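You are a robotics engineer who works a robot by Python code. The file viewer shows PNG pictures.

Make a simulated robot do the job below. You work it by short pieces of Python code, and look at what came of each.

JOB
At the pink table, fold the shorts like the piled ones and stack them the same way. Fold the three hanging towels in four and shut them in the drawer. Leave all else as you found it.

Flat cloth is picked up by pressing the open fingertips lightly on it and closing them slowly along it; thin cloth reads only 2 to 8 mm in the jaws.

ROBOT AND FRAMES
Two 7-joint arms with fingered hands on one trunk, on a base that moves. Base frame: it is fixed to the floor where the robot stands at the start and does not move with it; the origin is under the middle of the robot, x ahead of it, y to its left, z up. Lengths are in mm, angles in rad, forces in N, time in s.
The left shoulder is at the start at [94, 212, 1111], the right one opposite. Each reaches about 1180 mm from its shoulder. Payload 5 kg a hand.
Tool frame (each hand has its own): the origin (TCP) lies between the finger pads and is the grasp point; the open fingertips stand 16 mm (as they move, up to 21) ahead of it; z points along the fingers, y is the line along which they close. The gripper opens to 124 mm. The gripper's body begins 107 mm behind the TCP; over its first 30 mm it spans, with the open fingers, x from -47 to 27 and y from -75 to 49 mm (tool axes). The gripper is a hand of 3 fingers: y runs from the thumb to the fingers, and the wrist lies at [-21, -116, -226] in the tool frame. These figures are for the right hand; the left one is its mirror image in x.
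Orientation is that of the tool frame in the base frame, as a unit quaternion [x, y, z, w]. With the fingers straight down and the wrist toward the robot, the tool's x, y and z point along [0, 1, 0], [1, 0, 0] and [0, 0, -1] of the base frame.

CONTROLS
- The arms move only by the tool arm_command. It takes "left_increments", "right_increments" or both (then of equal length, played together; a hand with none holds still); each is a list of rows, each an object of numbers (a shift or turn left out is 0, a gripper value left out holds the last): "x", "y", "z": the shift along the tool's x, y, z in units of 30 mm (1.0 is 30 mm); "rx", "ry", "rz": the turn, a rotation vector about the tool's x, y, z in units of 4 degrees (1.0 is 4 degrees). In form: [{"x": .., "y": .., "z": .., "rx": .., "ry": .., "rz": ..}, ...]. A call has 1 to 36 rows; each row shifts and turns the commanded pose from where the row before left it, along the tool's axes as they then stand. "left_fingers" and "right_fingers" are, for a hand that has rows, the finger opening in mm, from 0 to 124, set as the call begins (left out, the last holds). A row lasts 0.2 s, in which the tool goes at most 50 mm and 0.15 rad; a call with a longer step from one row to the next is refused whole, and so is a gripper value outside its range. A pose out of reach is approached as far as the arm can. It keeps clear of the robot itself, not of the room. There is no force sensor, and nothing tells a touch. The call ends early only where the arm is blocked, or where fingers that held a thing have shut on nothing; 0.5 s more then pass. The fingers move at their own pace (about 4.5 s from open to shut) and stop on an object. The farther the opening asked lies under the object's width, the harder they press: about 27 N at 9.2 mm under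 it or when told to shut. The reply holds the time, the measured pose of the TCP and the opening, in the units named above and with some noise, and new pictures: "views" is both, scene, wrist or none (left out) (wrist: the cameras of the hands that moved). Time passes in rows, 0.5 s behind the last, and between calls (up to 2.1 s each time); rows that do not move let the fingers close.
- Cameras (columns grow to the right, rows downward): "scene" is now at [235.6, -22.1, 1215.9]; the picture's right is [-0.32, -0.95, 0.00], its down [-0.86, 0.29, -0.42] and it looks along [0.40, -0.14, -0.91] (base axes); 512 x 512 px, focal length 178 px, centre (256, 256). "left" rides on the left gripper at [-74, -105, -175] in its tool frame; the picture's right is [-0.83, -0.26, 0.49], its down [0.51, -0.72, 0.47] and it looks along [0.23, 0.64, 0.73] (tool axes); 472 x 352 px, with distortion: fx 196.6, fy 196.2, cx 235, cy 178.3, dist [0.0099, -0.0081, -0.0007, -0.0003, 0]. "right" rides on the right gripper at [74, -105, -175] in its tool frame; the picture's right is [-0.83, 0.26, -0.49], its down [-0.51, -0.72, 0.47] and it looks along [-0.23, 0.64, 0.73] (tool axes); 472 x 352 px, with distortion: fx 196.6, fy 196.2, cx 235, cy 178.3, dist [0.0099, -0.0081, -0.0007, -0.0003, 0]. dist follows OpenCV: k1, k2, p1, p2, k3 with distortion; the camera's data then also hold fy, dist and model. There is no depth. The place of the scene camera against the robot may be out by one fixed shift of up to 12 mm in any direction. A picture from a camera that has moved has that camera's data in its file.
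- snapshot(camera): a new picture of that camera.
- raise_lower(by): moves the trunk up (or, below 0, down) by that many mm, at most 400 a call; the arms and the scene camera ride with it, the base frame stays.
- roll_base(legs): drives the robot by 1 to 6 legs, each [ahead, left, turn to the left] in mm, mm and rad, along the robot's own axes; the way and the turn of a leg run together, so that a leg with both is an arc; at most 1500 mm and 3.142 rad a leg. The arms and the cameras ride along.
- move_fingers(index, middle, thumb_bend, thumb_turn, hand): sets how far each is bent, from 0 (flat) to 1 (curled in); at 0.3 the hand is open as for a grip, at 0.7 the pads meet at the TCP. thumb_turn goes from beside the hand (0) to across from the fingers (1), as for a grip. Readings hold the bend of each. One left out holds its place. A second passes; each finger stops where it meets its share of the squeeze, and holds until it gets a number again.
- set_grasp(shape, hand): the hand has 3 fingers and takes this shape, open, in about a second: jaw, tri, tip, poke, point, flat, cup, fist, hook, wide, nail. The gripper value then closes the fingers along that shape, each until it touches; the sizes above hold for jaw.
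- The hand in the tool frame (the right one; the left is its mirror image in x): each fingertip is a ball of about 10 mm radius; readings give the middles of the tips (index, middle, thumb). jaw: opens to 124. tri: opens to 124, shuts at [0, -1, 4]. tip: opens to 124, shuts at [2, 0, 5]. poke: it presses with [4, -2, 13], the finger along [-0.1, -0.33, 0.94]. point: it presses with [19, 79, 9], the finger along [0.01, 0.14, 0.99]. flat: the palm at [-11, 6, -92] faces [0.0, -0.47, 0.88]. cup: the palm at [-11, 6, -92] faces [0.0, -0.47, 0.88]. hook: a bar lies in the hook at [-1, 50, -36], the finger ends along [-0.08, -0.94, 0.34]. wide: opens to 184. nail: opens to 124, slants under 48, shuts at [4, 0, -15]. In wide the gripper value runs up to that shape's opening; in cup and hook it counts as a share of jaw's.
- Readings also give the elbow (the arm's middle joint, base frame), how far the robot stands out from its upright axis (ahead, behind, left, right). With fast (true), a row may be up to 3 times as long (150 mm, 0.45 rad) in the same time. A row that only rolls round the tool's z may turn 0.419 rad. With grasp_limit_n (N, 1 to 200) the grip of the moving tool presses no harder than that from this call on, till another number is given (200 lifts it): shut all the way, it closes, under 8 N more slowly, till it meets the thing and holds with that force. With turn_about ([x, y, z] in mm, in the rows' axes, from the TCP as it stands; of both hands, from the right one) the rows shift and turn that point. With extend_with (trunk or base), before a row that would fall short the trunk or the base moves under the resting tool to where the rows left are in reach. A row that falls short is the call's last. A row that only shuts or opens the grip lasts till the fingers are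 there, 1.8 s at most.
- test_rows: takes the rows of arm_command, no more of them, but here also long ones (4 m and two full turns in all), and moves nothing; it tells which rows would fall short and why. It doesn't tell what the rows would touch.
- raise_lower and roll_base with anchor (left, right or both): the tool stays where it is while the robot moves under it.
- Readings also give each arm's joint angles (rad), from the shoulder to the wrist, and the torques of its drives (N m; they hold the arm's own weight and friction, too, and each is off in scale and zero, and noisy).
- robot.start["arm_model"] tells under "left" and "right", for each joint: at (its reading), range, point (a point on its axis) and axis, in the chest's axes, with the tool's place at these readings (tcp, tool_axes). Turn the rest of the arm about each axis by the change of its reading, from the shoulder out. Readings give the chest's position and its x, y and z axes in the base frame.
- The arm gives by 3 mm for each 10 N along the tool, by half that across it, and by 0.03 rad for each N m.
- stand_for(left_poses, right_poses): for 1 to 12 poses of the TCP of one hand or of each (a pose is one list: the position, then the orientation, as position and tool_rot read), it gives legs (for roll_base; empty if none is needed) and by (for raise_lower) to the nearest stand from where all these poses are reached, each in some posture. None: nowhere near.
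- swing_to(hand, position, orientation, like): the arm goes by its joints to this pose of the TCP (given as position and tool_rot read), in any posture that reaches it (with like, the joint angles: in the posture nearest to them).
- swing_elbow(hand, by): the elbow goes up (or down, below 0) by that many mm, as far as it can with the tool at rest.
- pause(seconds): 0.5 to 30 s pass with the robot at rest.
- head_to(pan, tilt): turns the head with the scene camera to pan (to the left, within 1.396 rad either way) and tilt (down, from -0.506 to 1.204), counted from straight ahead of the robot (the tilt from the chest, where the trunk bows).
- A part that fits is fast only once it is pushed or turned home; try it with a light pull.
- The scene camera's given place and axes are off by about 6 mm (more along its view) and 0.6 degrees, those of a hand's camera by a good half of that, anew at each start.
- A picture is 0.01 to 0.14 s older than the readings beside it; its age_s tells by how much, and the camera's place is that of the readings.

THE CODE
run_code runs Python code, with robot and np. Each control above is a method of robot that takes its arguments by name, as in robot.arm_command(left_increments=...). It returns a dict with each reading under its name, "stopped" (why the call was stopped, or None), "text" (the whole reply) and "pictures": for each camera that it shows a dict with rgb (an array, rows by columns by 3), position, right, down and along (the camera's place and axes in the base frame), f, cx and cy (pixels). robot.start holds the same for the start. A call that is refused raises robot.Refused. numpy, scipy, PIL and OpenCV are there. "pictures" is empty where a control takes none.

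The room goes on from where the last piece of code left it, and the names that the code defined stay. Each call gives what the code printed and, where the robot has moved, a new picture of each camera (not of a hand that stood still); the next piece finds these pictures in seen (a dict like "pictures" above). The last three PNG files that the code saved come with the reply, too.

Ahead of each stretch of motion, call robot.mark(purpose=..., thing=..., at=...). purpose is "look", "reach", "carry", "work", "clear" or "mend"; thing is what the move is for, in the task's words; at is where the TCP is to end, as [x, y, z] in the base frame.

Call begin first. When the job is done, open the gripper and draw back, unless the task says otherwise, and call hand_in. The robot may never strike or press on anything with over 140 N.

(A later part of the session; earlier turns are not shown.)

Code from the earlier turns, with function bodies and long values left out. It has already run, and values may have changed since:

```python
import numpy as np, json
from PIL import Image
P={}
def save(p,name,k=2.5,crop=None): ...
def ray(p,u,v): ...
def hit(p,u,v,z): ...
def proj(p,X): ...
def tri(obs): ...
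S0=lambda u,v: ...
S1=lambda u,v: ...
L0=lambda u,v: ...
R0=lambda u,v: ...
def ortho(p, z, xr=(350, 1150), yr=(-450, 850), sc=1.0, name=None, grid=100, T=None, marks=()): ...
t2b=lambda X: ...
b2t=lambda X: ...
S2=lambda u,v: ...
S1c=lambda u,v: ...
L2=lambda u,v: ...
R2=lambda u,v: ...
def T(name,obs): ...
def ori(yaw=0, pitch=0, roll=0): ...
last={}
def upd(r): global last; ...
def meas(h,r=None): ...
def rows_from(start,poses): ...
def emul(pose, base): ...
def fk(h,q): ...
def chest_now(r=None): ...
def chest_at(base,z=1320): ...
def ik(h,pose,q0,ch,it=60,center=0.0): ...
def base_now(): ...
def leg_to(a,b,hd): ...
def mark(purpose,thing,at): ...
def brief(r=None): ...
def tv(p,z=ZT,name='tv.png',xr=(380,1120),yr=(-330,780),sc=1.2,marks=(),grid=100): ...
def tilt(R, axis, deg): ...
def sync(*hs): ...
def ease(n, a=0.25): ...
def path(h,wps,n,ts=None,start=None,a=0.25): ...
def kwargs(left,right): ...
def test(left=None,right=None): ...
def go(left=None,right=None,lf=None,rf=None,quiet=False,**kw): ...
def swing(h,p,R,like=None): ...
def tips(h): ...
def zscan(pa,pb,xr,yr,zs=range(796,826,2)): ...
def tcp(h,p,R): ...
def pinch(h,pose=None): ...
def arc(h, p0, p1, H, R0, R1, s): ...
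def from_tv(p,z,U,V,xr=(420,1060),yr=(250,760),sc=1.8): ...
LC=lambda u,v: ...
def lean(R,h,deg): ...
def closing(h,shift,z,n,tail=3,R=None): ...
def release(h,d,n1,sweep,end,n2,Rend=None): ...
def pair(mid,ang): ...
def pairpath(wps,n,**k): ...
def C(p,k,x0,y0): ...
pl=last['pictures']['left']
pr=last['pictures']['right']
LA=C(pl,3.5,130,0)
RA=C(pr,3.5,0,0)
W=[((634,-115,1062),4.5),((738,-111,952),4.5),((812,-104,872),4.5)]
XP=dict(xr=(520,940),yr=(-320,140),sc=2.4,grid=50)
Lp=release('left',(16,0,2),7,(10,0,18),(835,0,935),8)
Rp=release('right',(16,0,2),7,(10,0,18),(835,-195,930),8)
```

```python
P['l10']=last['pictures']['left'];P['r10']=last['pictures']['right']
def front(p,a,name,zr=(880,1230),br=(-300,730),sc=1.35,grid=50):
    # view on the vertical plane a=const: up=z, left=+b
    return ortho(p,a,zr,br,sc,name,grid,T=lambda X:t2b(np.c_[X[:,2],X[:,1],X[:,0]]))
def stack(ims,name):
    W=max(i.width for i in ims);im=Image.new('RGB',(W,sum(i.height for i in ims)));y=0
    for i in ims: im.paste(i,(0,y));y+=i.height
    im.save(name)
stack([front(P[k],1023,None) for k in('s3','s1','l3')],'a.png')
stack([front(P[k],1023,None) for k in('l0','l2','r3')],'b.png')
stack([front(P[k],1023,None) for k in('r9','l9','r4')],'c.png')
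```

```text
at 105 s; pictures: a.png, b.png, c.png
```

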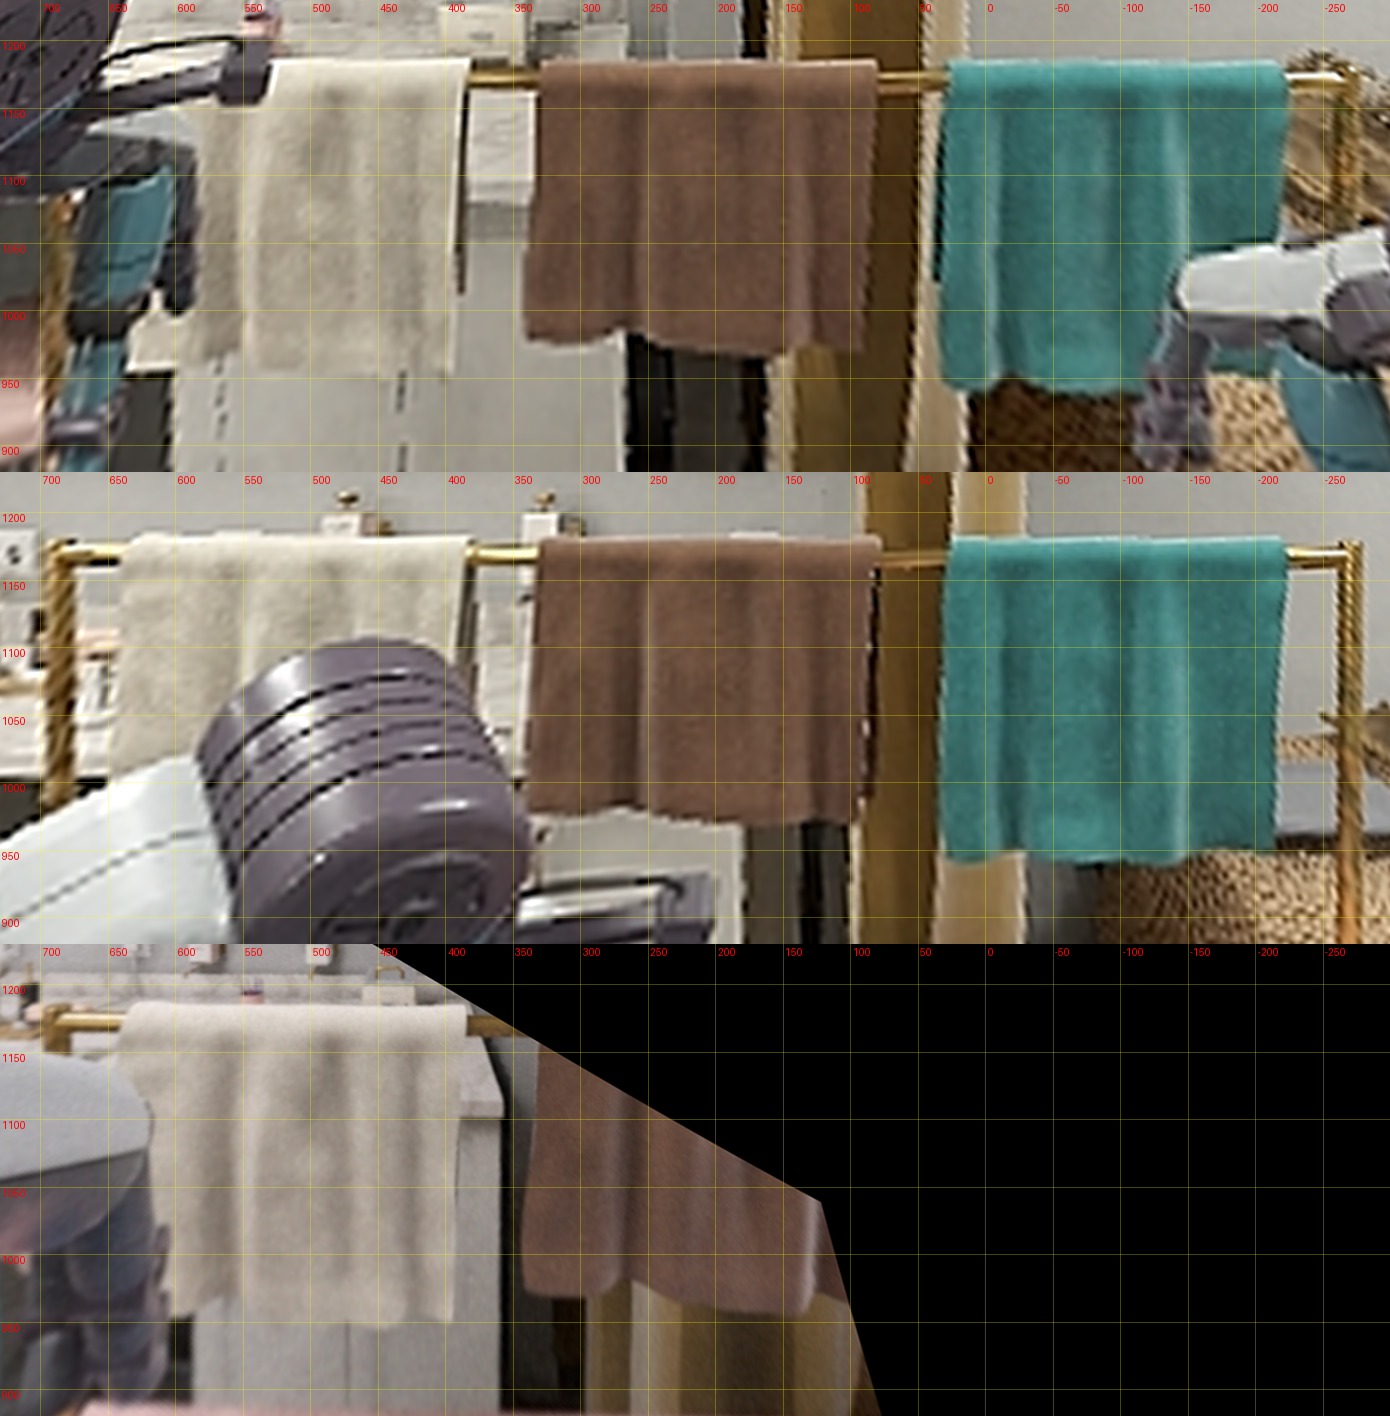

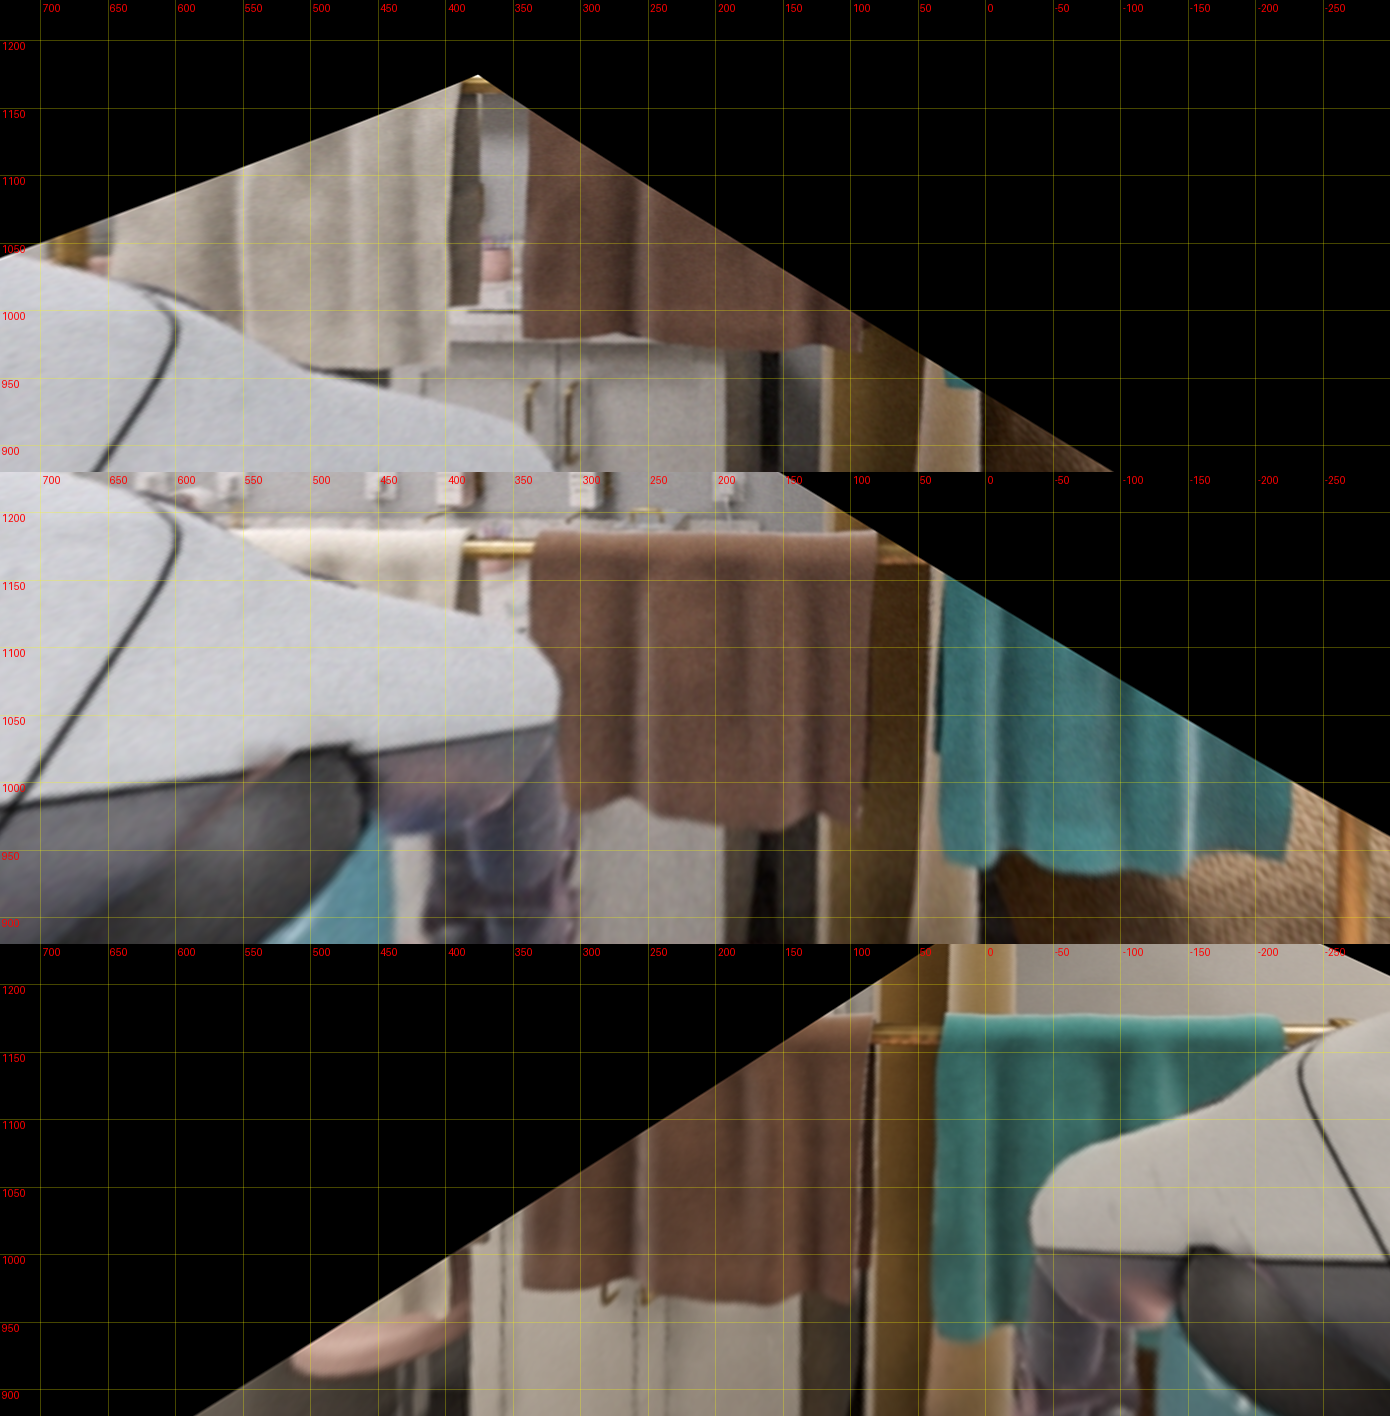

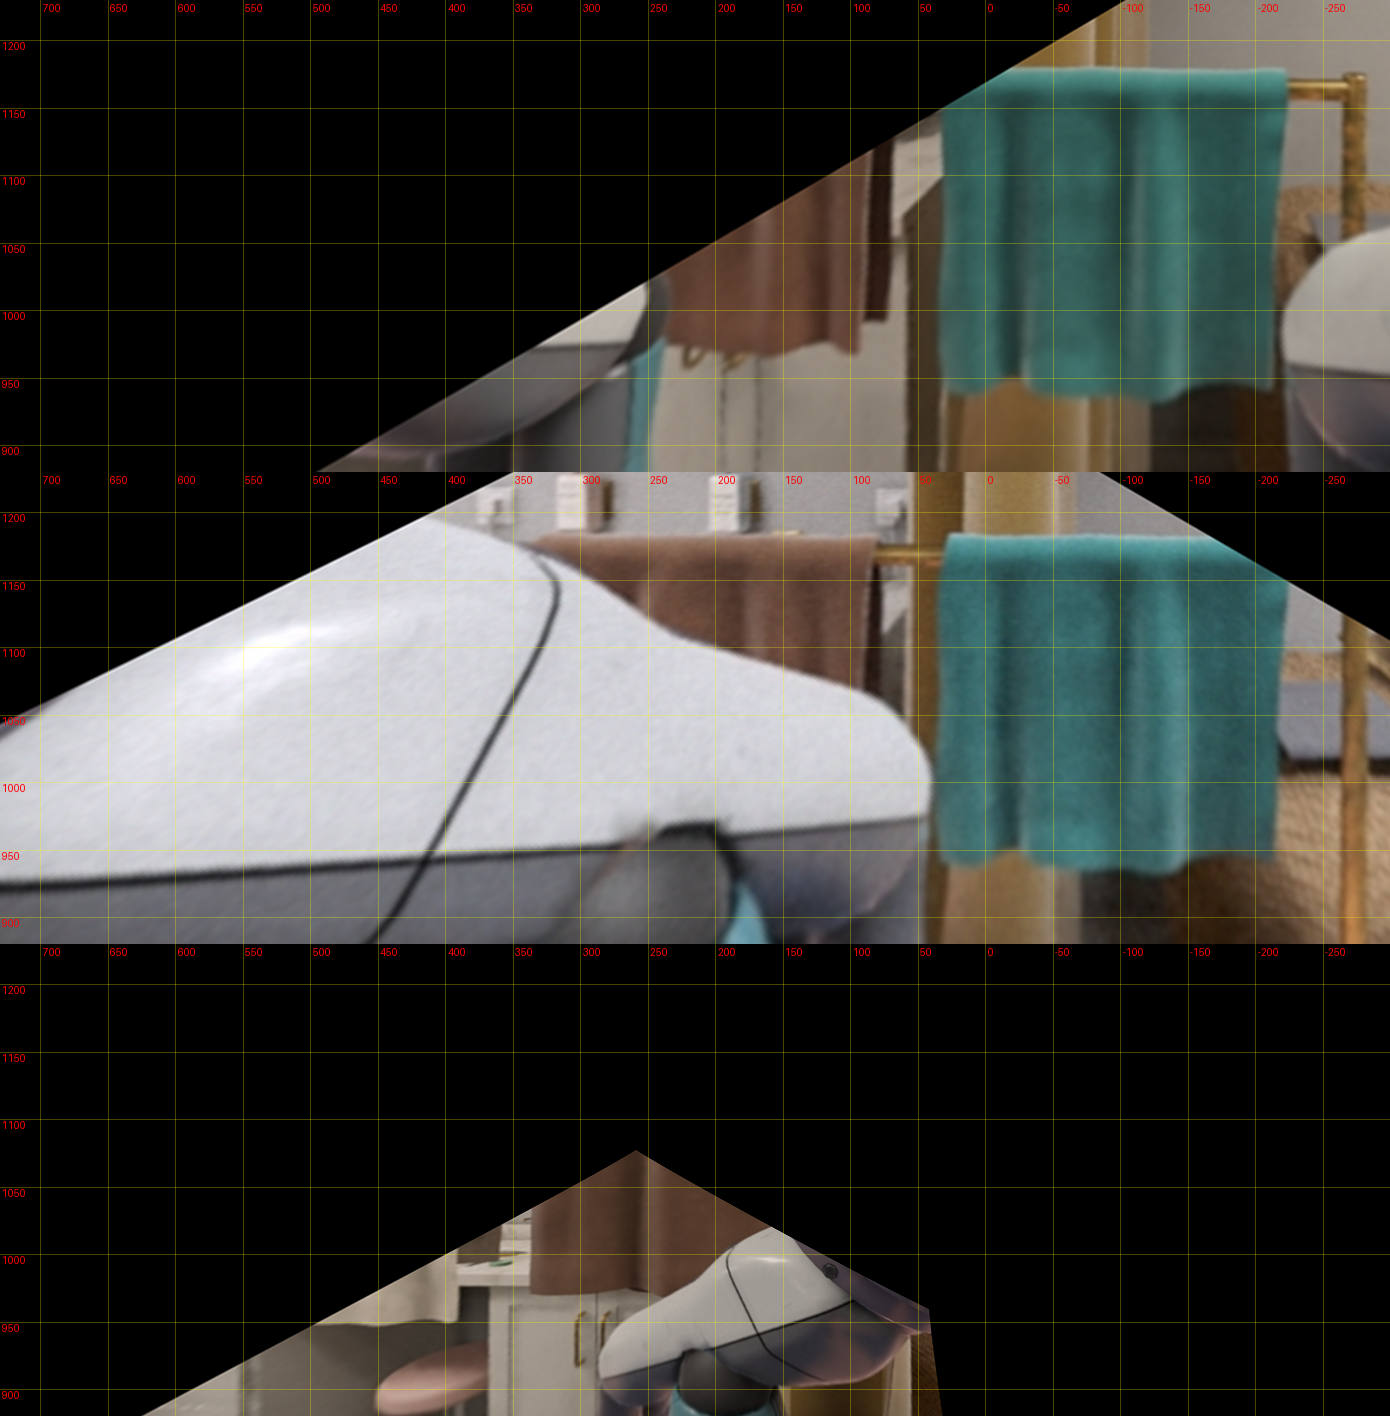

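```python
def rail_ori(h,pitch=30,ln=6): return ori(0,pitch,(ln if h=='right' else -ln))
print(rail_ori('right').apply([0,0,1]),rail_ori('left').apply([0,0,1]))
oL=rail_ori('left');oR=rail_ori('right')
Lp=path('left',[((870,0,1120),rail_ori('left',15)),((930,0,1200),rail_ori('left',26)),((984,-1,1207),oL)],18)
Rp=path('right',[((870,-193,1120),rail_ori('right',15)),((930,-193,1200),rail_ori('right',26)),((984,-192,1207),oR)],18)
if test(Lp,Rp):
    mark('reach','teal towel',(1020,-192,1172))
    go(Lp,Rp,lf=40,rf=40,views='both')
    print(tips('left'),tips('right'))
    save(last['pictures']['left'],'a.png',3);save(last['pictures']['right'],'b.png',3)
brief()
```

```text
[ 0.5   0.1  -0.86] [ 0.5  -0.1  -0.86]
left_increments 18 max step 27.9 max turn 0.051
right_increments 18 max step 28.4 max turn 0.052
every row is in reach
left at [ 984.8   -2.1 1208.1] err [ 0.8 -1.1  1.1] rot err [-0.   0.3  0.2] w 38.1 tips [[-9.2, 28.8, 5.3], [16.1, 30.0, 5.0], [0.0, -29.9, 4.3]] tq [43.65, 1.35, 16.53, 0.19]
right at [ 985.8 -191.2 1207.6] err [1.8 0.8 0.6] rot err [-0.2  0.   0.6] w 40.1 tips [[7.9, 29.0, 4.9], [-14.5, 30.3, 4.9], [0.5, -31.1, 3.5]] tq [24.73, 0.38, 18.63, -0.54]
[[1011.96  -11.75 1218.61]
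 [1014.08   13.45 1217.17]
 [ 960.91   -2.66 1189.58]] [[1012.82 -182.52 1218.57]
 [1015.34 -204.77 1217.25]
 [ 960.54 -190.62 1189.08]]
t 109.4 stopped None base [ 88.17 232.93   0.19] chest [ 117.27  239.6  1319.8 ]
left [ 984.8   -2.1 1208.1] z [ 0.49 -0.1  -0.86] y [0.87 0.   0.5 ] w 38.1 q [ 1.93 -0.14 -1.52  1.23  0.46 -1.16  1.42] elb [ 574.  437. 1322.]
right [ 985.8 -191.2 1207.6] z [ 0.5   0.11 -0.86] y [0.87 0.01 0.5 ] w 40.1 q [ 1.87  1.43 -1.46  1.71  0.93 -0.59  0.8 ] elb [ 367. -405. 1313.]
at 109 s; pictures: scene, right, left, a.png, b.png
```

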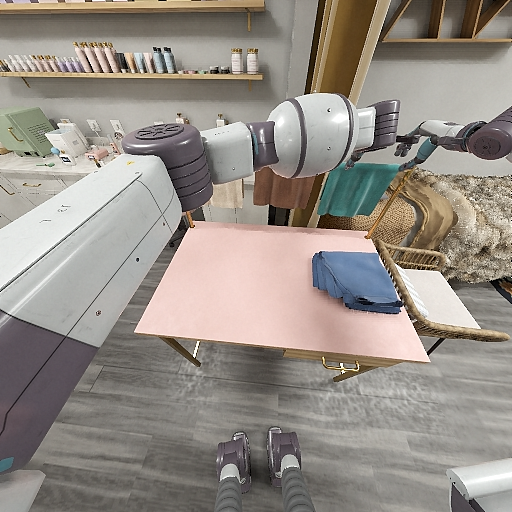

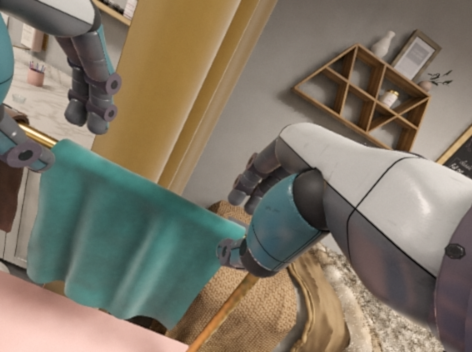

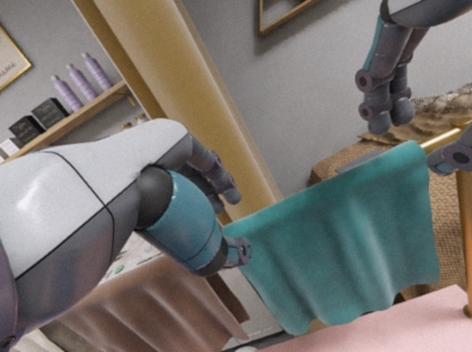

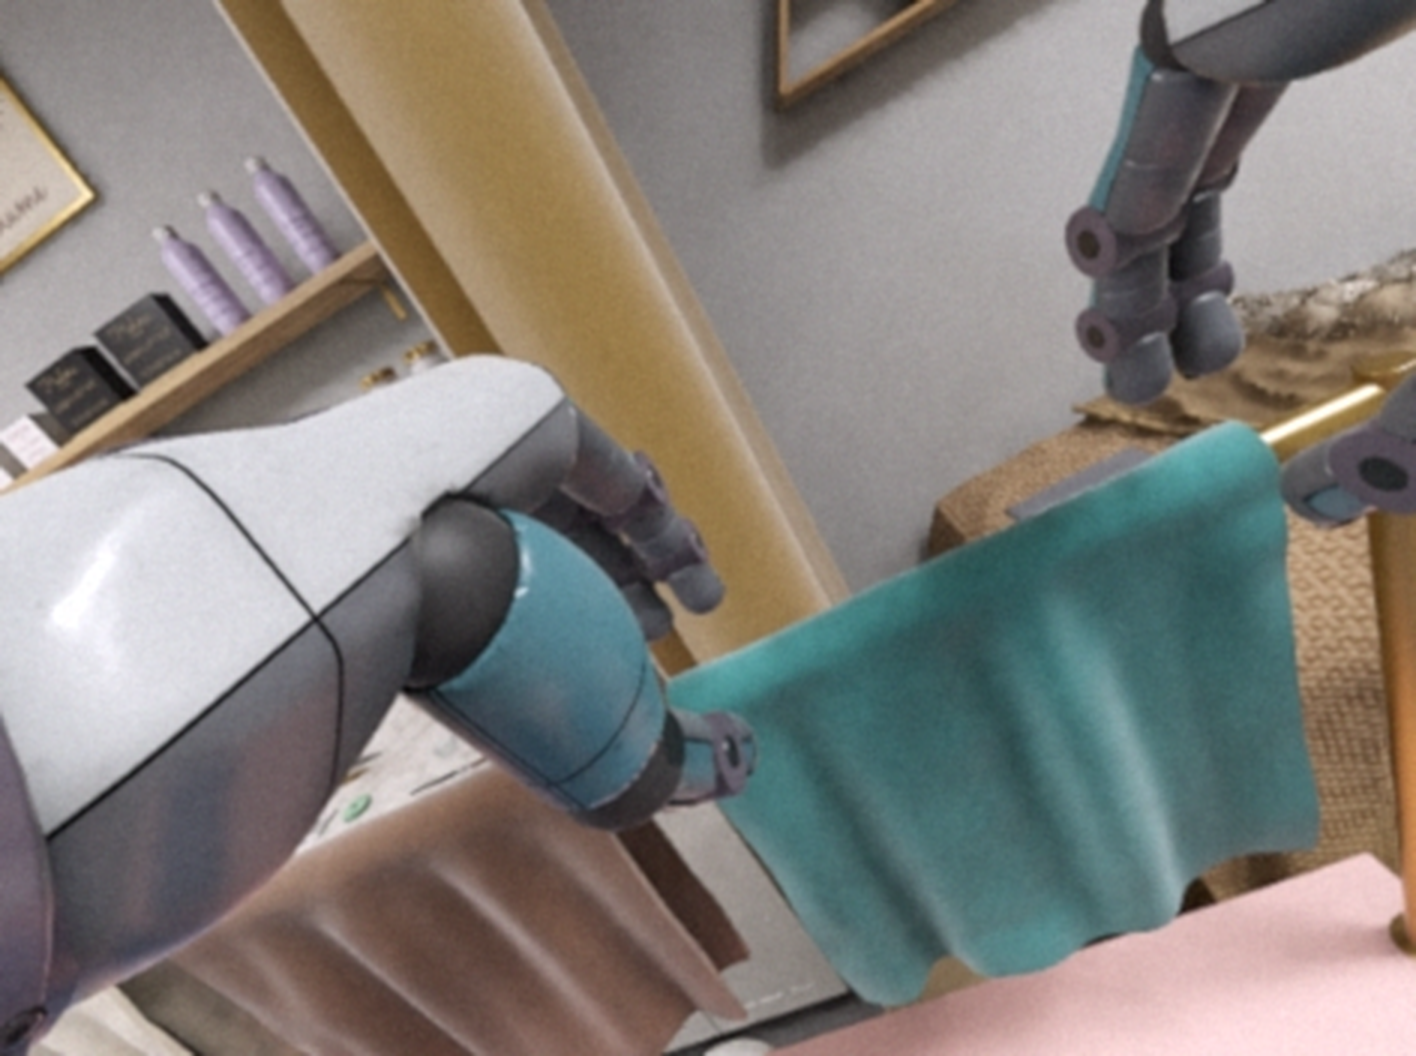

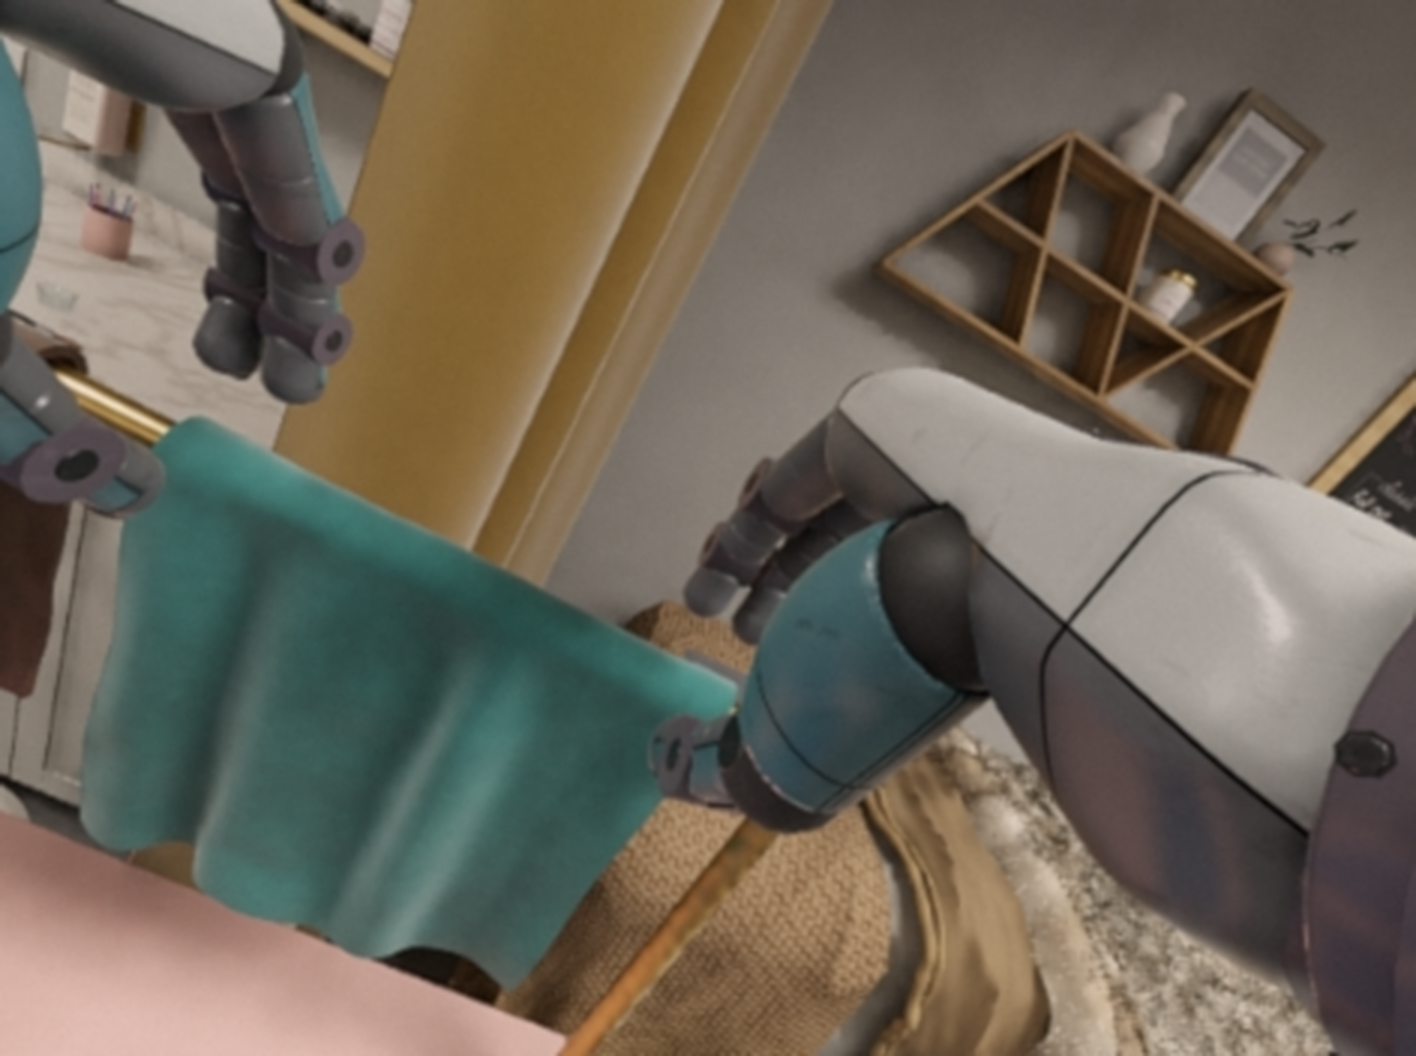

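```python
pl=last['pictures']['left'];pr=last['pictures']['right'];P['l11']=pl;P['r11']=pr
LA=C(pl,3,0,0);RA=C(pr,3,0,0)
def on_a(p,u,v,a):
    o,d=ray(p,u,v);o=b2t(o);d=b2t(d);return (o+d*(a-o[0])/d[0]).round(1)
for a in(1015,1021,1027,1033):
    print(a,'L rail',on_a(*LA(1280,442),a),on_a(*LA(1365,403),a),'post top',on_a(*LA(1385,372),a),'L top ends',on_a(*LA(672,680),a),on_a(*LA(1232,421),a),'| R rail',on_a(*RA(70,385),a),on_a(*RA(160,433),a),'R top ends',on_a(*RA(195,417),a),on_a(*RA(736,686),a))
T('left end',[LA(670,682),RA(195,418)]);T('right end',[LA(1235,422),RA(738,688)])
for h,p,A in(('left',pl,LA),('right',pr,RA)):
    print(h,[(proj(p,t2b(x))*3+1).round(0) for x in np.r_[tips('left'),tips('right')]])
stack([front(P[k],1023,None,zr=(1130,1210),br=(-300,110),sc=3.3,grid=10) for k in('l11','r11','l9','r9','r3')],'a.png')
```

```text
1015 L rail [1015.  -226.9 1164.6] [1015.  -257.6 1164.2] post top [1015.  -265.5 1172.5] L top ends [1015.    22.9 1184.8] [1015.  -212.2 1181.7] | R rail [1015.    57.5 1175. ] [1015.    24.7 1173.3] R top ends [1015.    14.2 1186. ] [1015.  -214.3 1183.9]
1021 L rail [1021.  -231.6 1160.5] [1021.  -263.2 1160.1] post top [1021.  -271.4 1168.6] L top ends [1021.    25.2 1181.2] [1021.  -216.5 1178. ] | R rail [1021.    63.1 1171. ] [1021.    29.3 1169.4] R top ends [1021.    18.5 1182.4] [1021.  -216.5 1180.2]
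1027 L rail [1027.  -236.4 1156.3] [1027.  -268.8 1155.9] post top [1027.  -277.2 1164.6] L top ends [1027.    27.5 1177.6] [1027.  -220.9 1174.3] | R rail [1027.    68.7 1167.1] [1027.    33.9 1165.4] R top ends [1027.    22.8 1178.7] [1027.  -218.7 1176.5]
1033 L rail [1033.  -241.2 1152.1] [1033.  -274.5 1151.7] post top [1033.  -283.1 1160.6] L top ends [1033.    29.7 1173.9] [1033.  -225.2 1170.6] | R rail [1033.    74.2 1163.2] [1033.    38.5 1161.4] R top ends [1033.    27.1 1175.1] [1033.  -220.9 1172.9]
left end [1042.9  -63.1 1167.3] table: [1044.2   35.3 1167.3] [0.6, 0.6]
right end [ 998.5 -314.3 1176.8] table: [1023.6 -218.9 1176.8] [1.2, 1.2]
left [array([705., 586.]), array([652., 614.]), array([726., 734.]), array([1132.,  371.]), array([1191.,  342.]), array([1312.,  471.])]
right [array([281., 373.]), array([212., 340.]), array([ 97., 469.]), array([710., 591.]), array([757., 616.]), array([683., 743.])]
at 109 s; pictures: a.png
```

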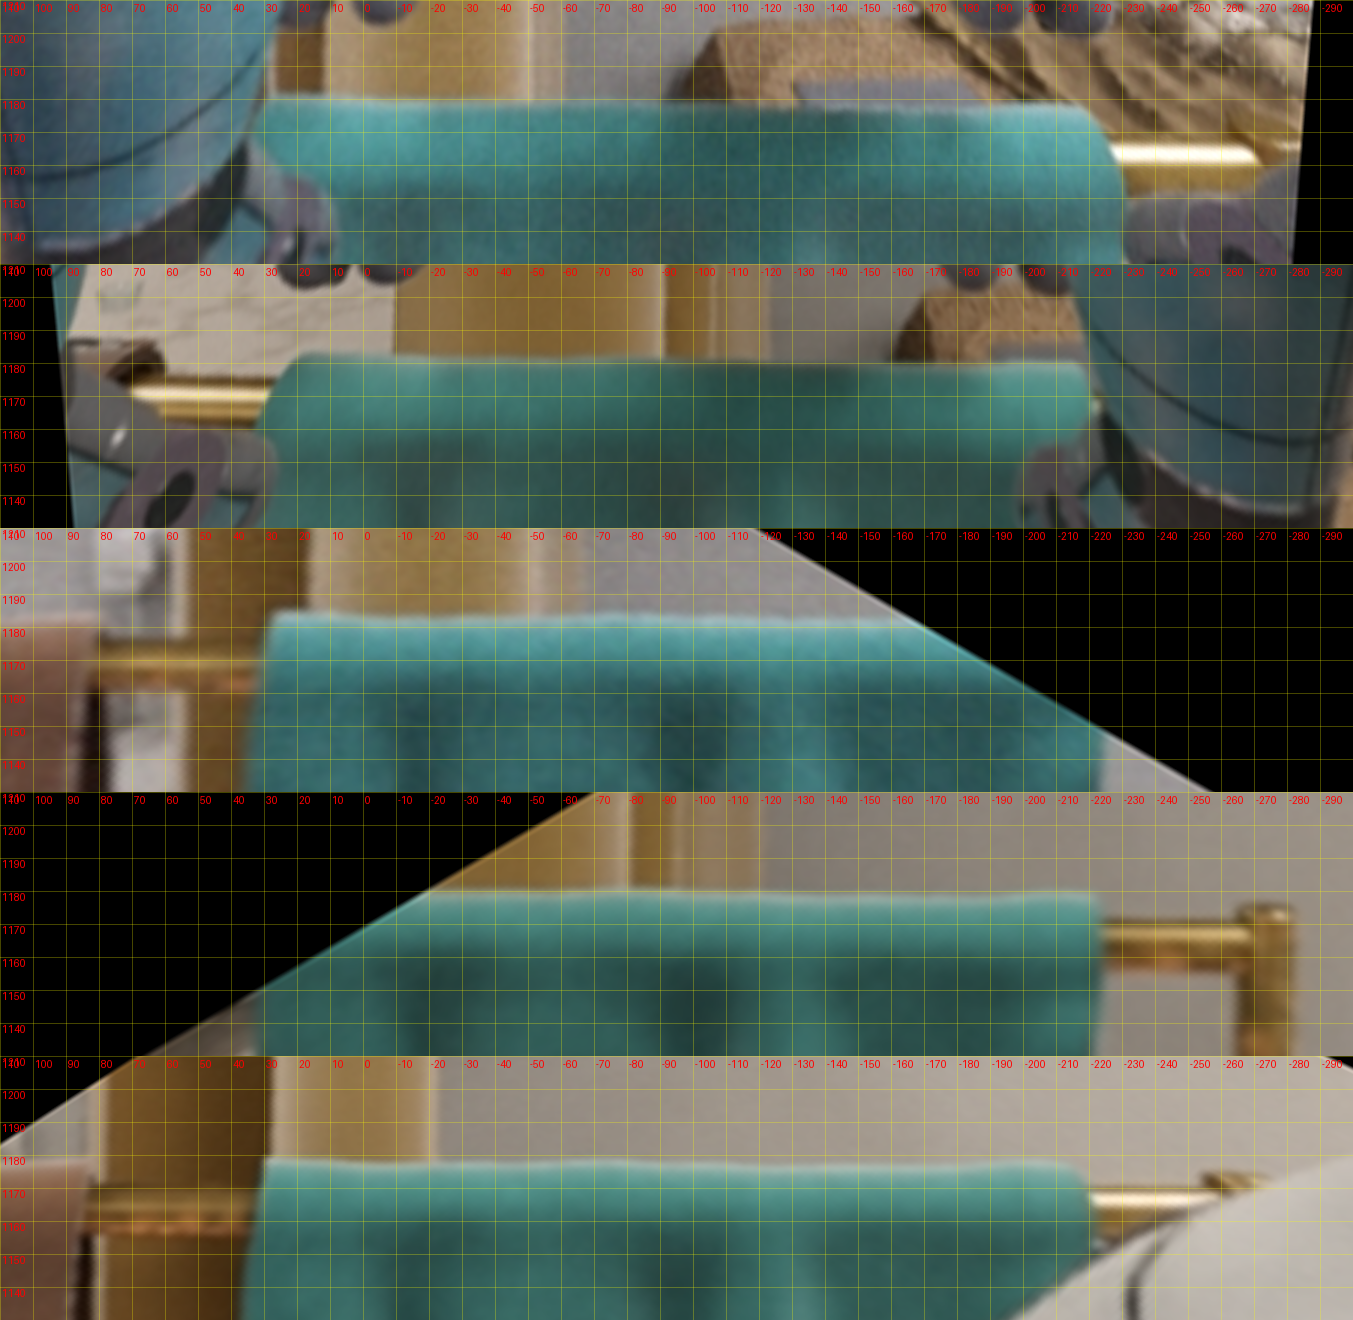

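```python
def fing_off(h):
    t=np.array(last[h+'_fingertips']);return np.array([0,t[:2,1].mean(),t[:2,2].mean()])
def on_rail(h,c,b,phi,rho,R):
    f=np.array([c[0]+rho*np.sin(np.radians(phi)),b,c[1]+rho*np.cos(np.radians(phi))])
    return (f-R.apply(fing_off(h)),R)
RC={'left':[1020,1166],'right':[1023,1164]}
go(path('left',[on_rail('left',RC['left'],-1,-25,17,oL)],7),path('right',[on_rail('right',RC['right'],-190,-25,17,oR)],7),views='wrist')
print(tips('left'),tips('right'),last['left_joint torques'],last['right_joint torques'])
save(last['pictures']['left'],'a.png',5,(200,80,460,352));save(last['pictures']['right'],'b.png',5,(10,80,270,352))
```

```text
left at [ 985.1   -1.  1172.8] err [ 0.3 -0.5  1.7] rot err [-0.1  0.2  0.2] w 38.1 tips [[-9.2, 28.8, 5.3], [16.1, 30.0, 5.0], [0.0, -29.9, 4.3]] tq [43.41, -0.45, 16.32, -1.04]
right at [ 989.4 -189.8 1170.8] err [1.7 0.7 2. ] rot err [-0.3  0.   0.4] w 40.1 tips [[7.9, 29.0, 4.9], [-14.5, 30.3, 4.9], [0.5, -31.1, 3.5]] tq [23.81, 1.9, 17.81, -0.27]
[[1012.25  -10.57 1183.38]
 [1014.34   14.63 1181.89]
 [ 961.24   -1.59 1154.24]] [[1016.44 -181.24 1181.75]
 [1018.88 -203.51 1180.48]
 [ 964.13 -189.22 1152.28]] [43.41, -0.45, 16.32, -1.04, -1.4, 0.44, -0.05] [23.81, 1.9, 17.81, -0.27, -0.31, 0.75, -0.1]
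at 111 s; pictures: scene, right, left, a.png, b.png
```

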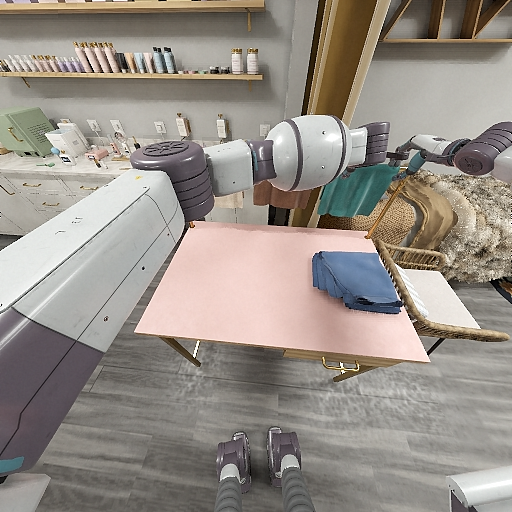

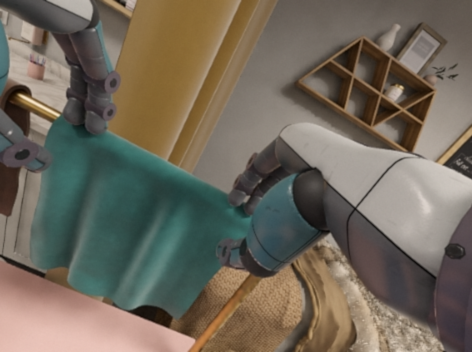

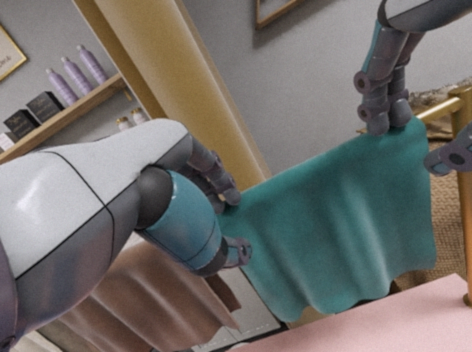

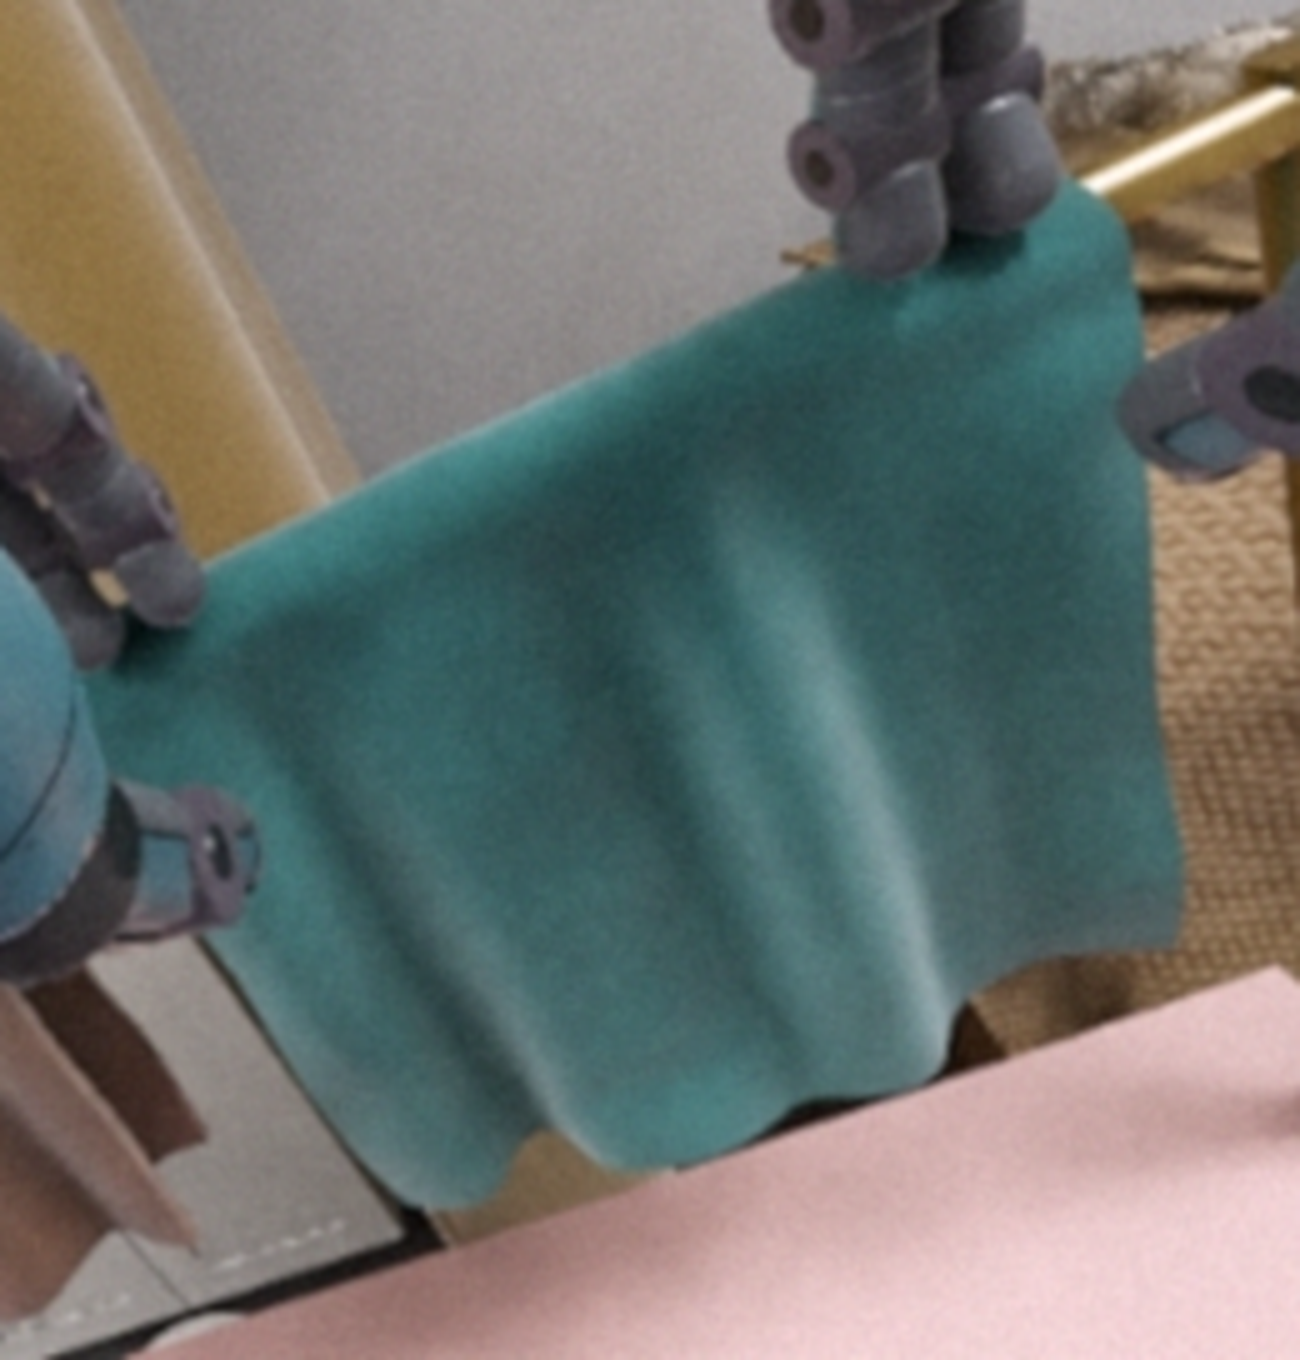

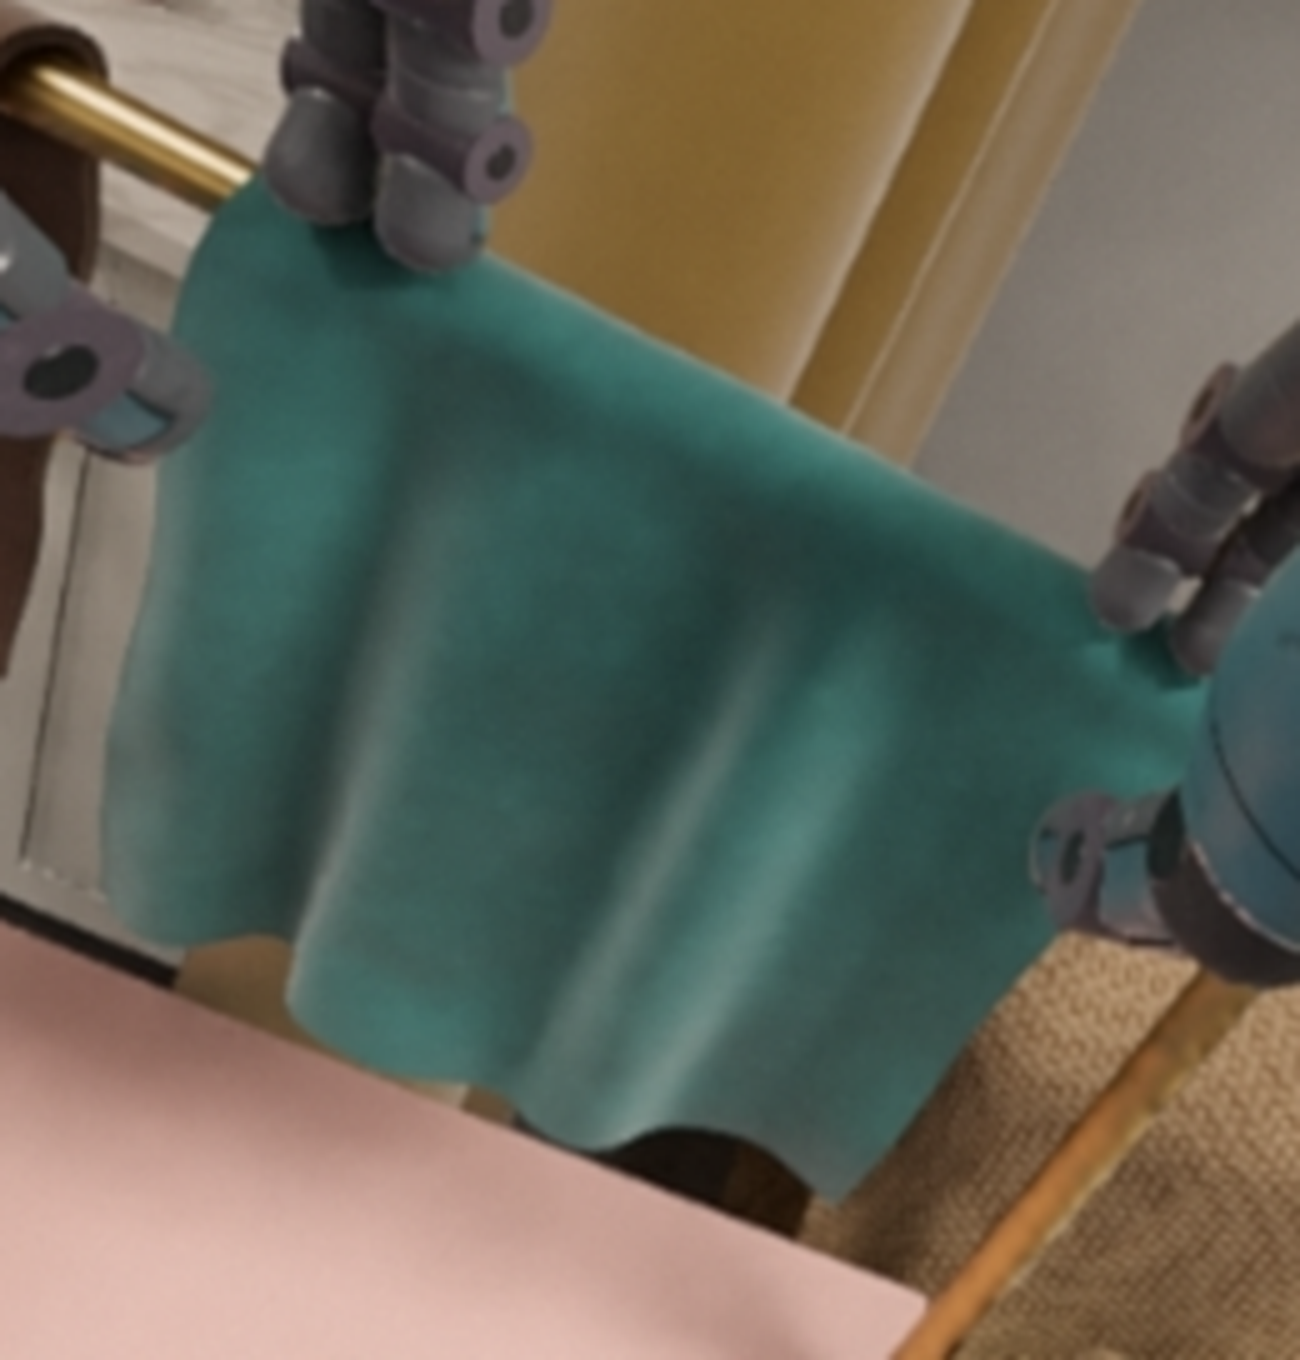

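```python
RC={'left':[1021.5,1163.4],'right':[1021.5,1161.7]}
ph=-22+(62+22)*ease(10)
mark('work','teal towel, even it on the rail',(1012,-190,1160))
go([on_rail('left',RC['left'],-1,f,16,oL) for f in ph],[on_rail('right',RC['right'],-190,f,16,oR) for f in ph],views='both')
print(tips('left'),tips('right'),last['left_joint torques'],last['right_joint torques'])
save(last['pictures']['left'],'a.png',5,(200,80,460,352));save(last['pictures']['right'],'b.png',5,(10,80,270,352))
stack([front(p,1015,None,br=(-300,200),sc=2,grid=20) for p in (P['s3'],last['pictures']['scene'])],'c.png')
```

```text
left at [1010.4    0.9 1165. ] err [2.8 1.4 4.4] rot err [-0.  -0.2  0.3] w 41.1 tips [[-9.7, 32.5, 5.1], [15.2, 31.9, 5.4], [-0.7, -31.3, 3.3]] tq [36.43, -2.5, 12.83, 2.07]
right at [1011.  -188.4 1163.7] err [3.5 2.1 5.1] rot err [-0.3 -0.4  0.7] w 43.2 tips [[9.1, 32.1, 4.9], [-15.9, 32.6, 4.9], [0.5, -31.1, 3.5]] tq [19.77, 3.79, 12.3, 0.48]
[[1040.59   -9.13 1177.82]
 [1041.4    15.6  1175.  ]
 [ 984.95   -0.28 1146.5 ]] [[1040.57 -178.43 1176.54]
 [1042.61 -203.28 1174.65]
 [ 985.93 -187.9  1144.99]] [36.43, -2.5, 12.83, 2.07, 0.75, 0.23, -0.08] [19.77, 3.79, 12.3, 0.48, 0.59, -0.53, -0.35]
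at 114 s; pictures: scene, right, left, a.png, b.png, c.png
```

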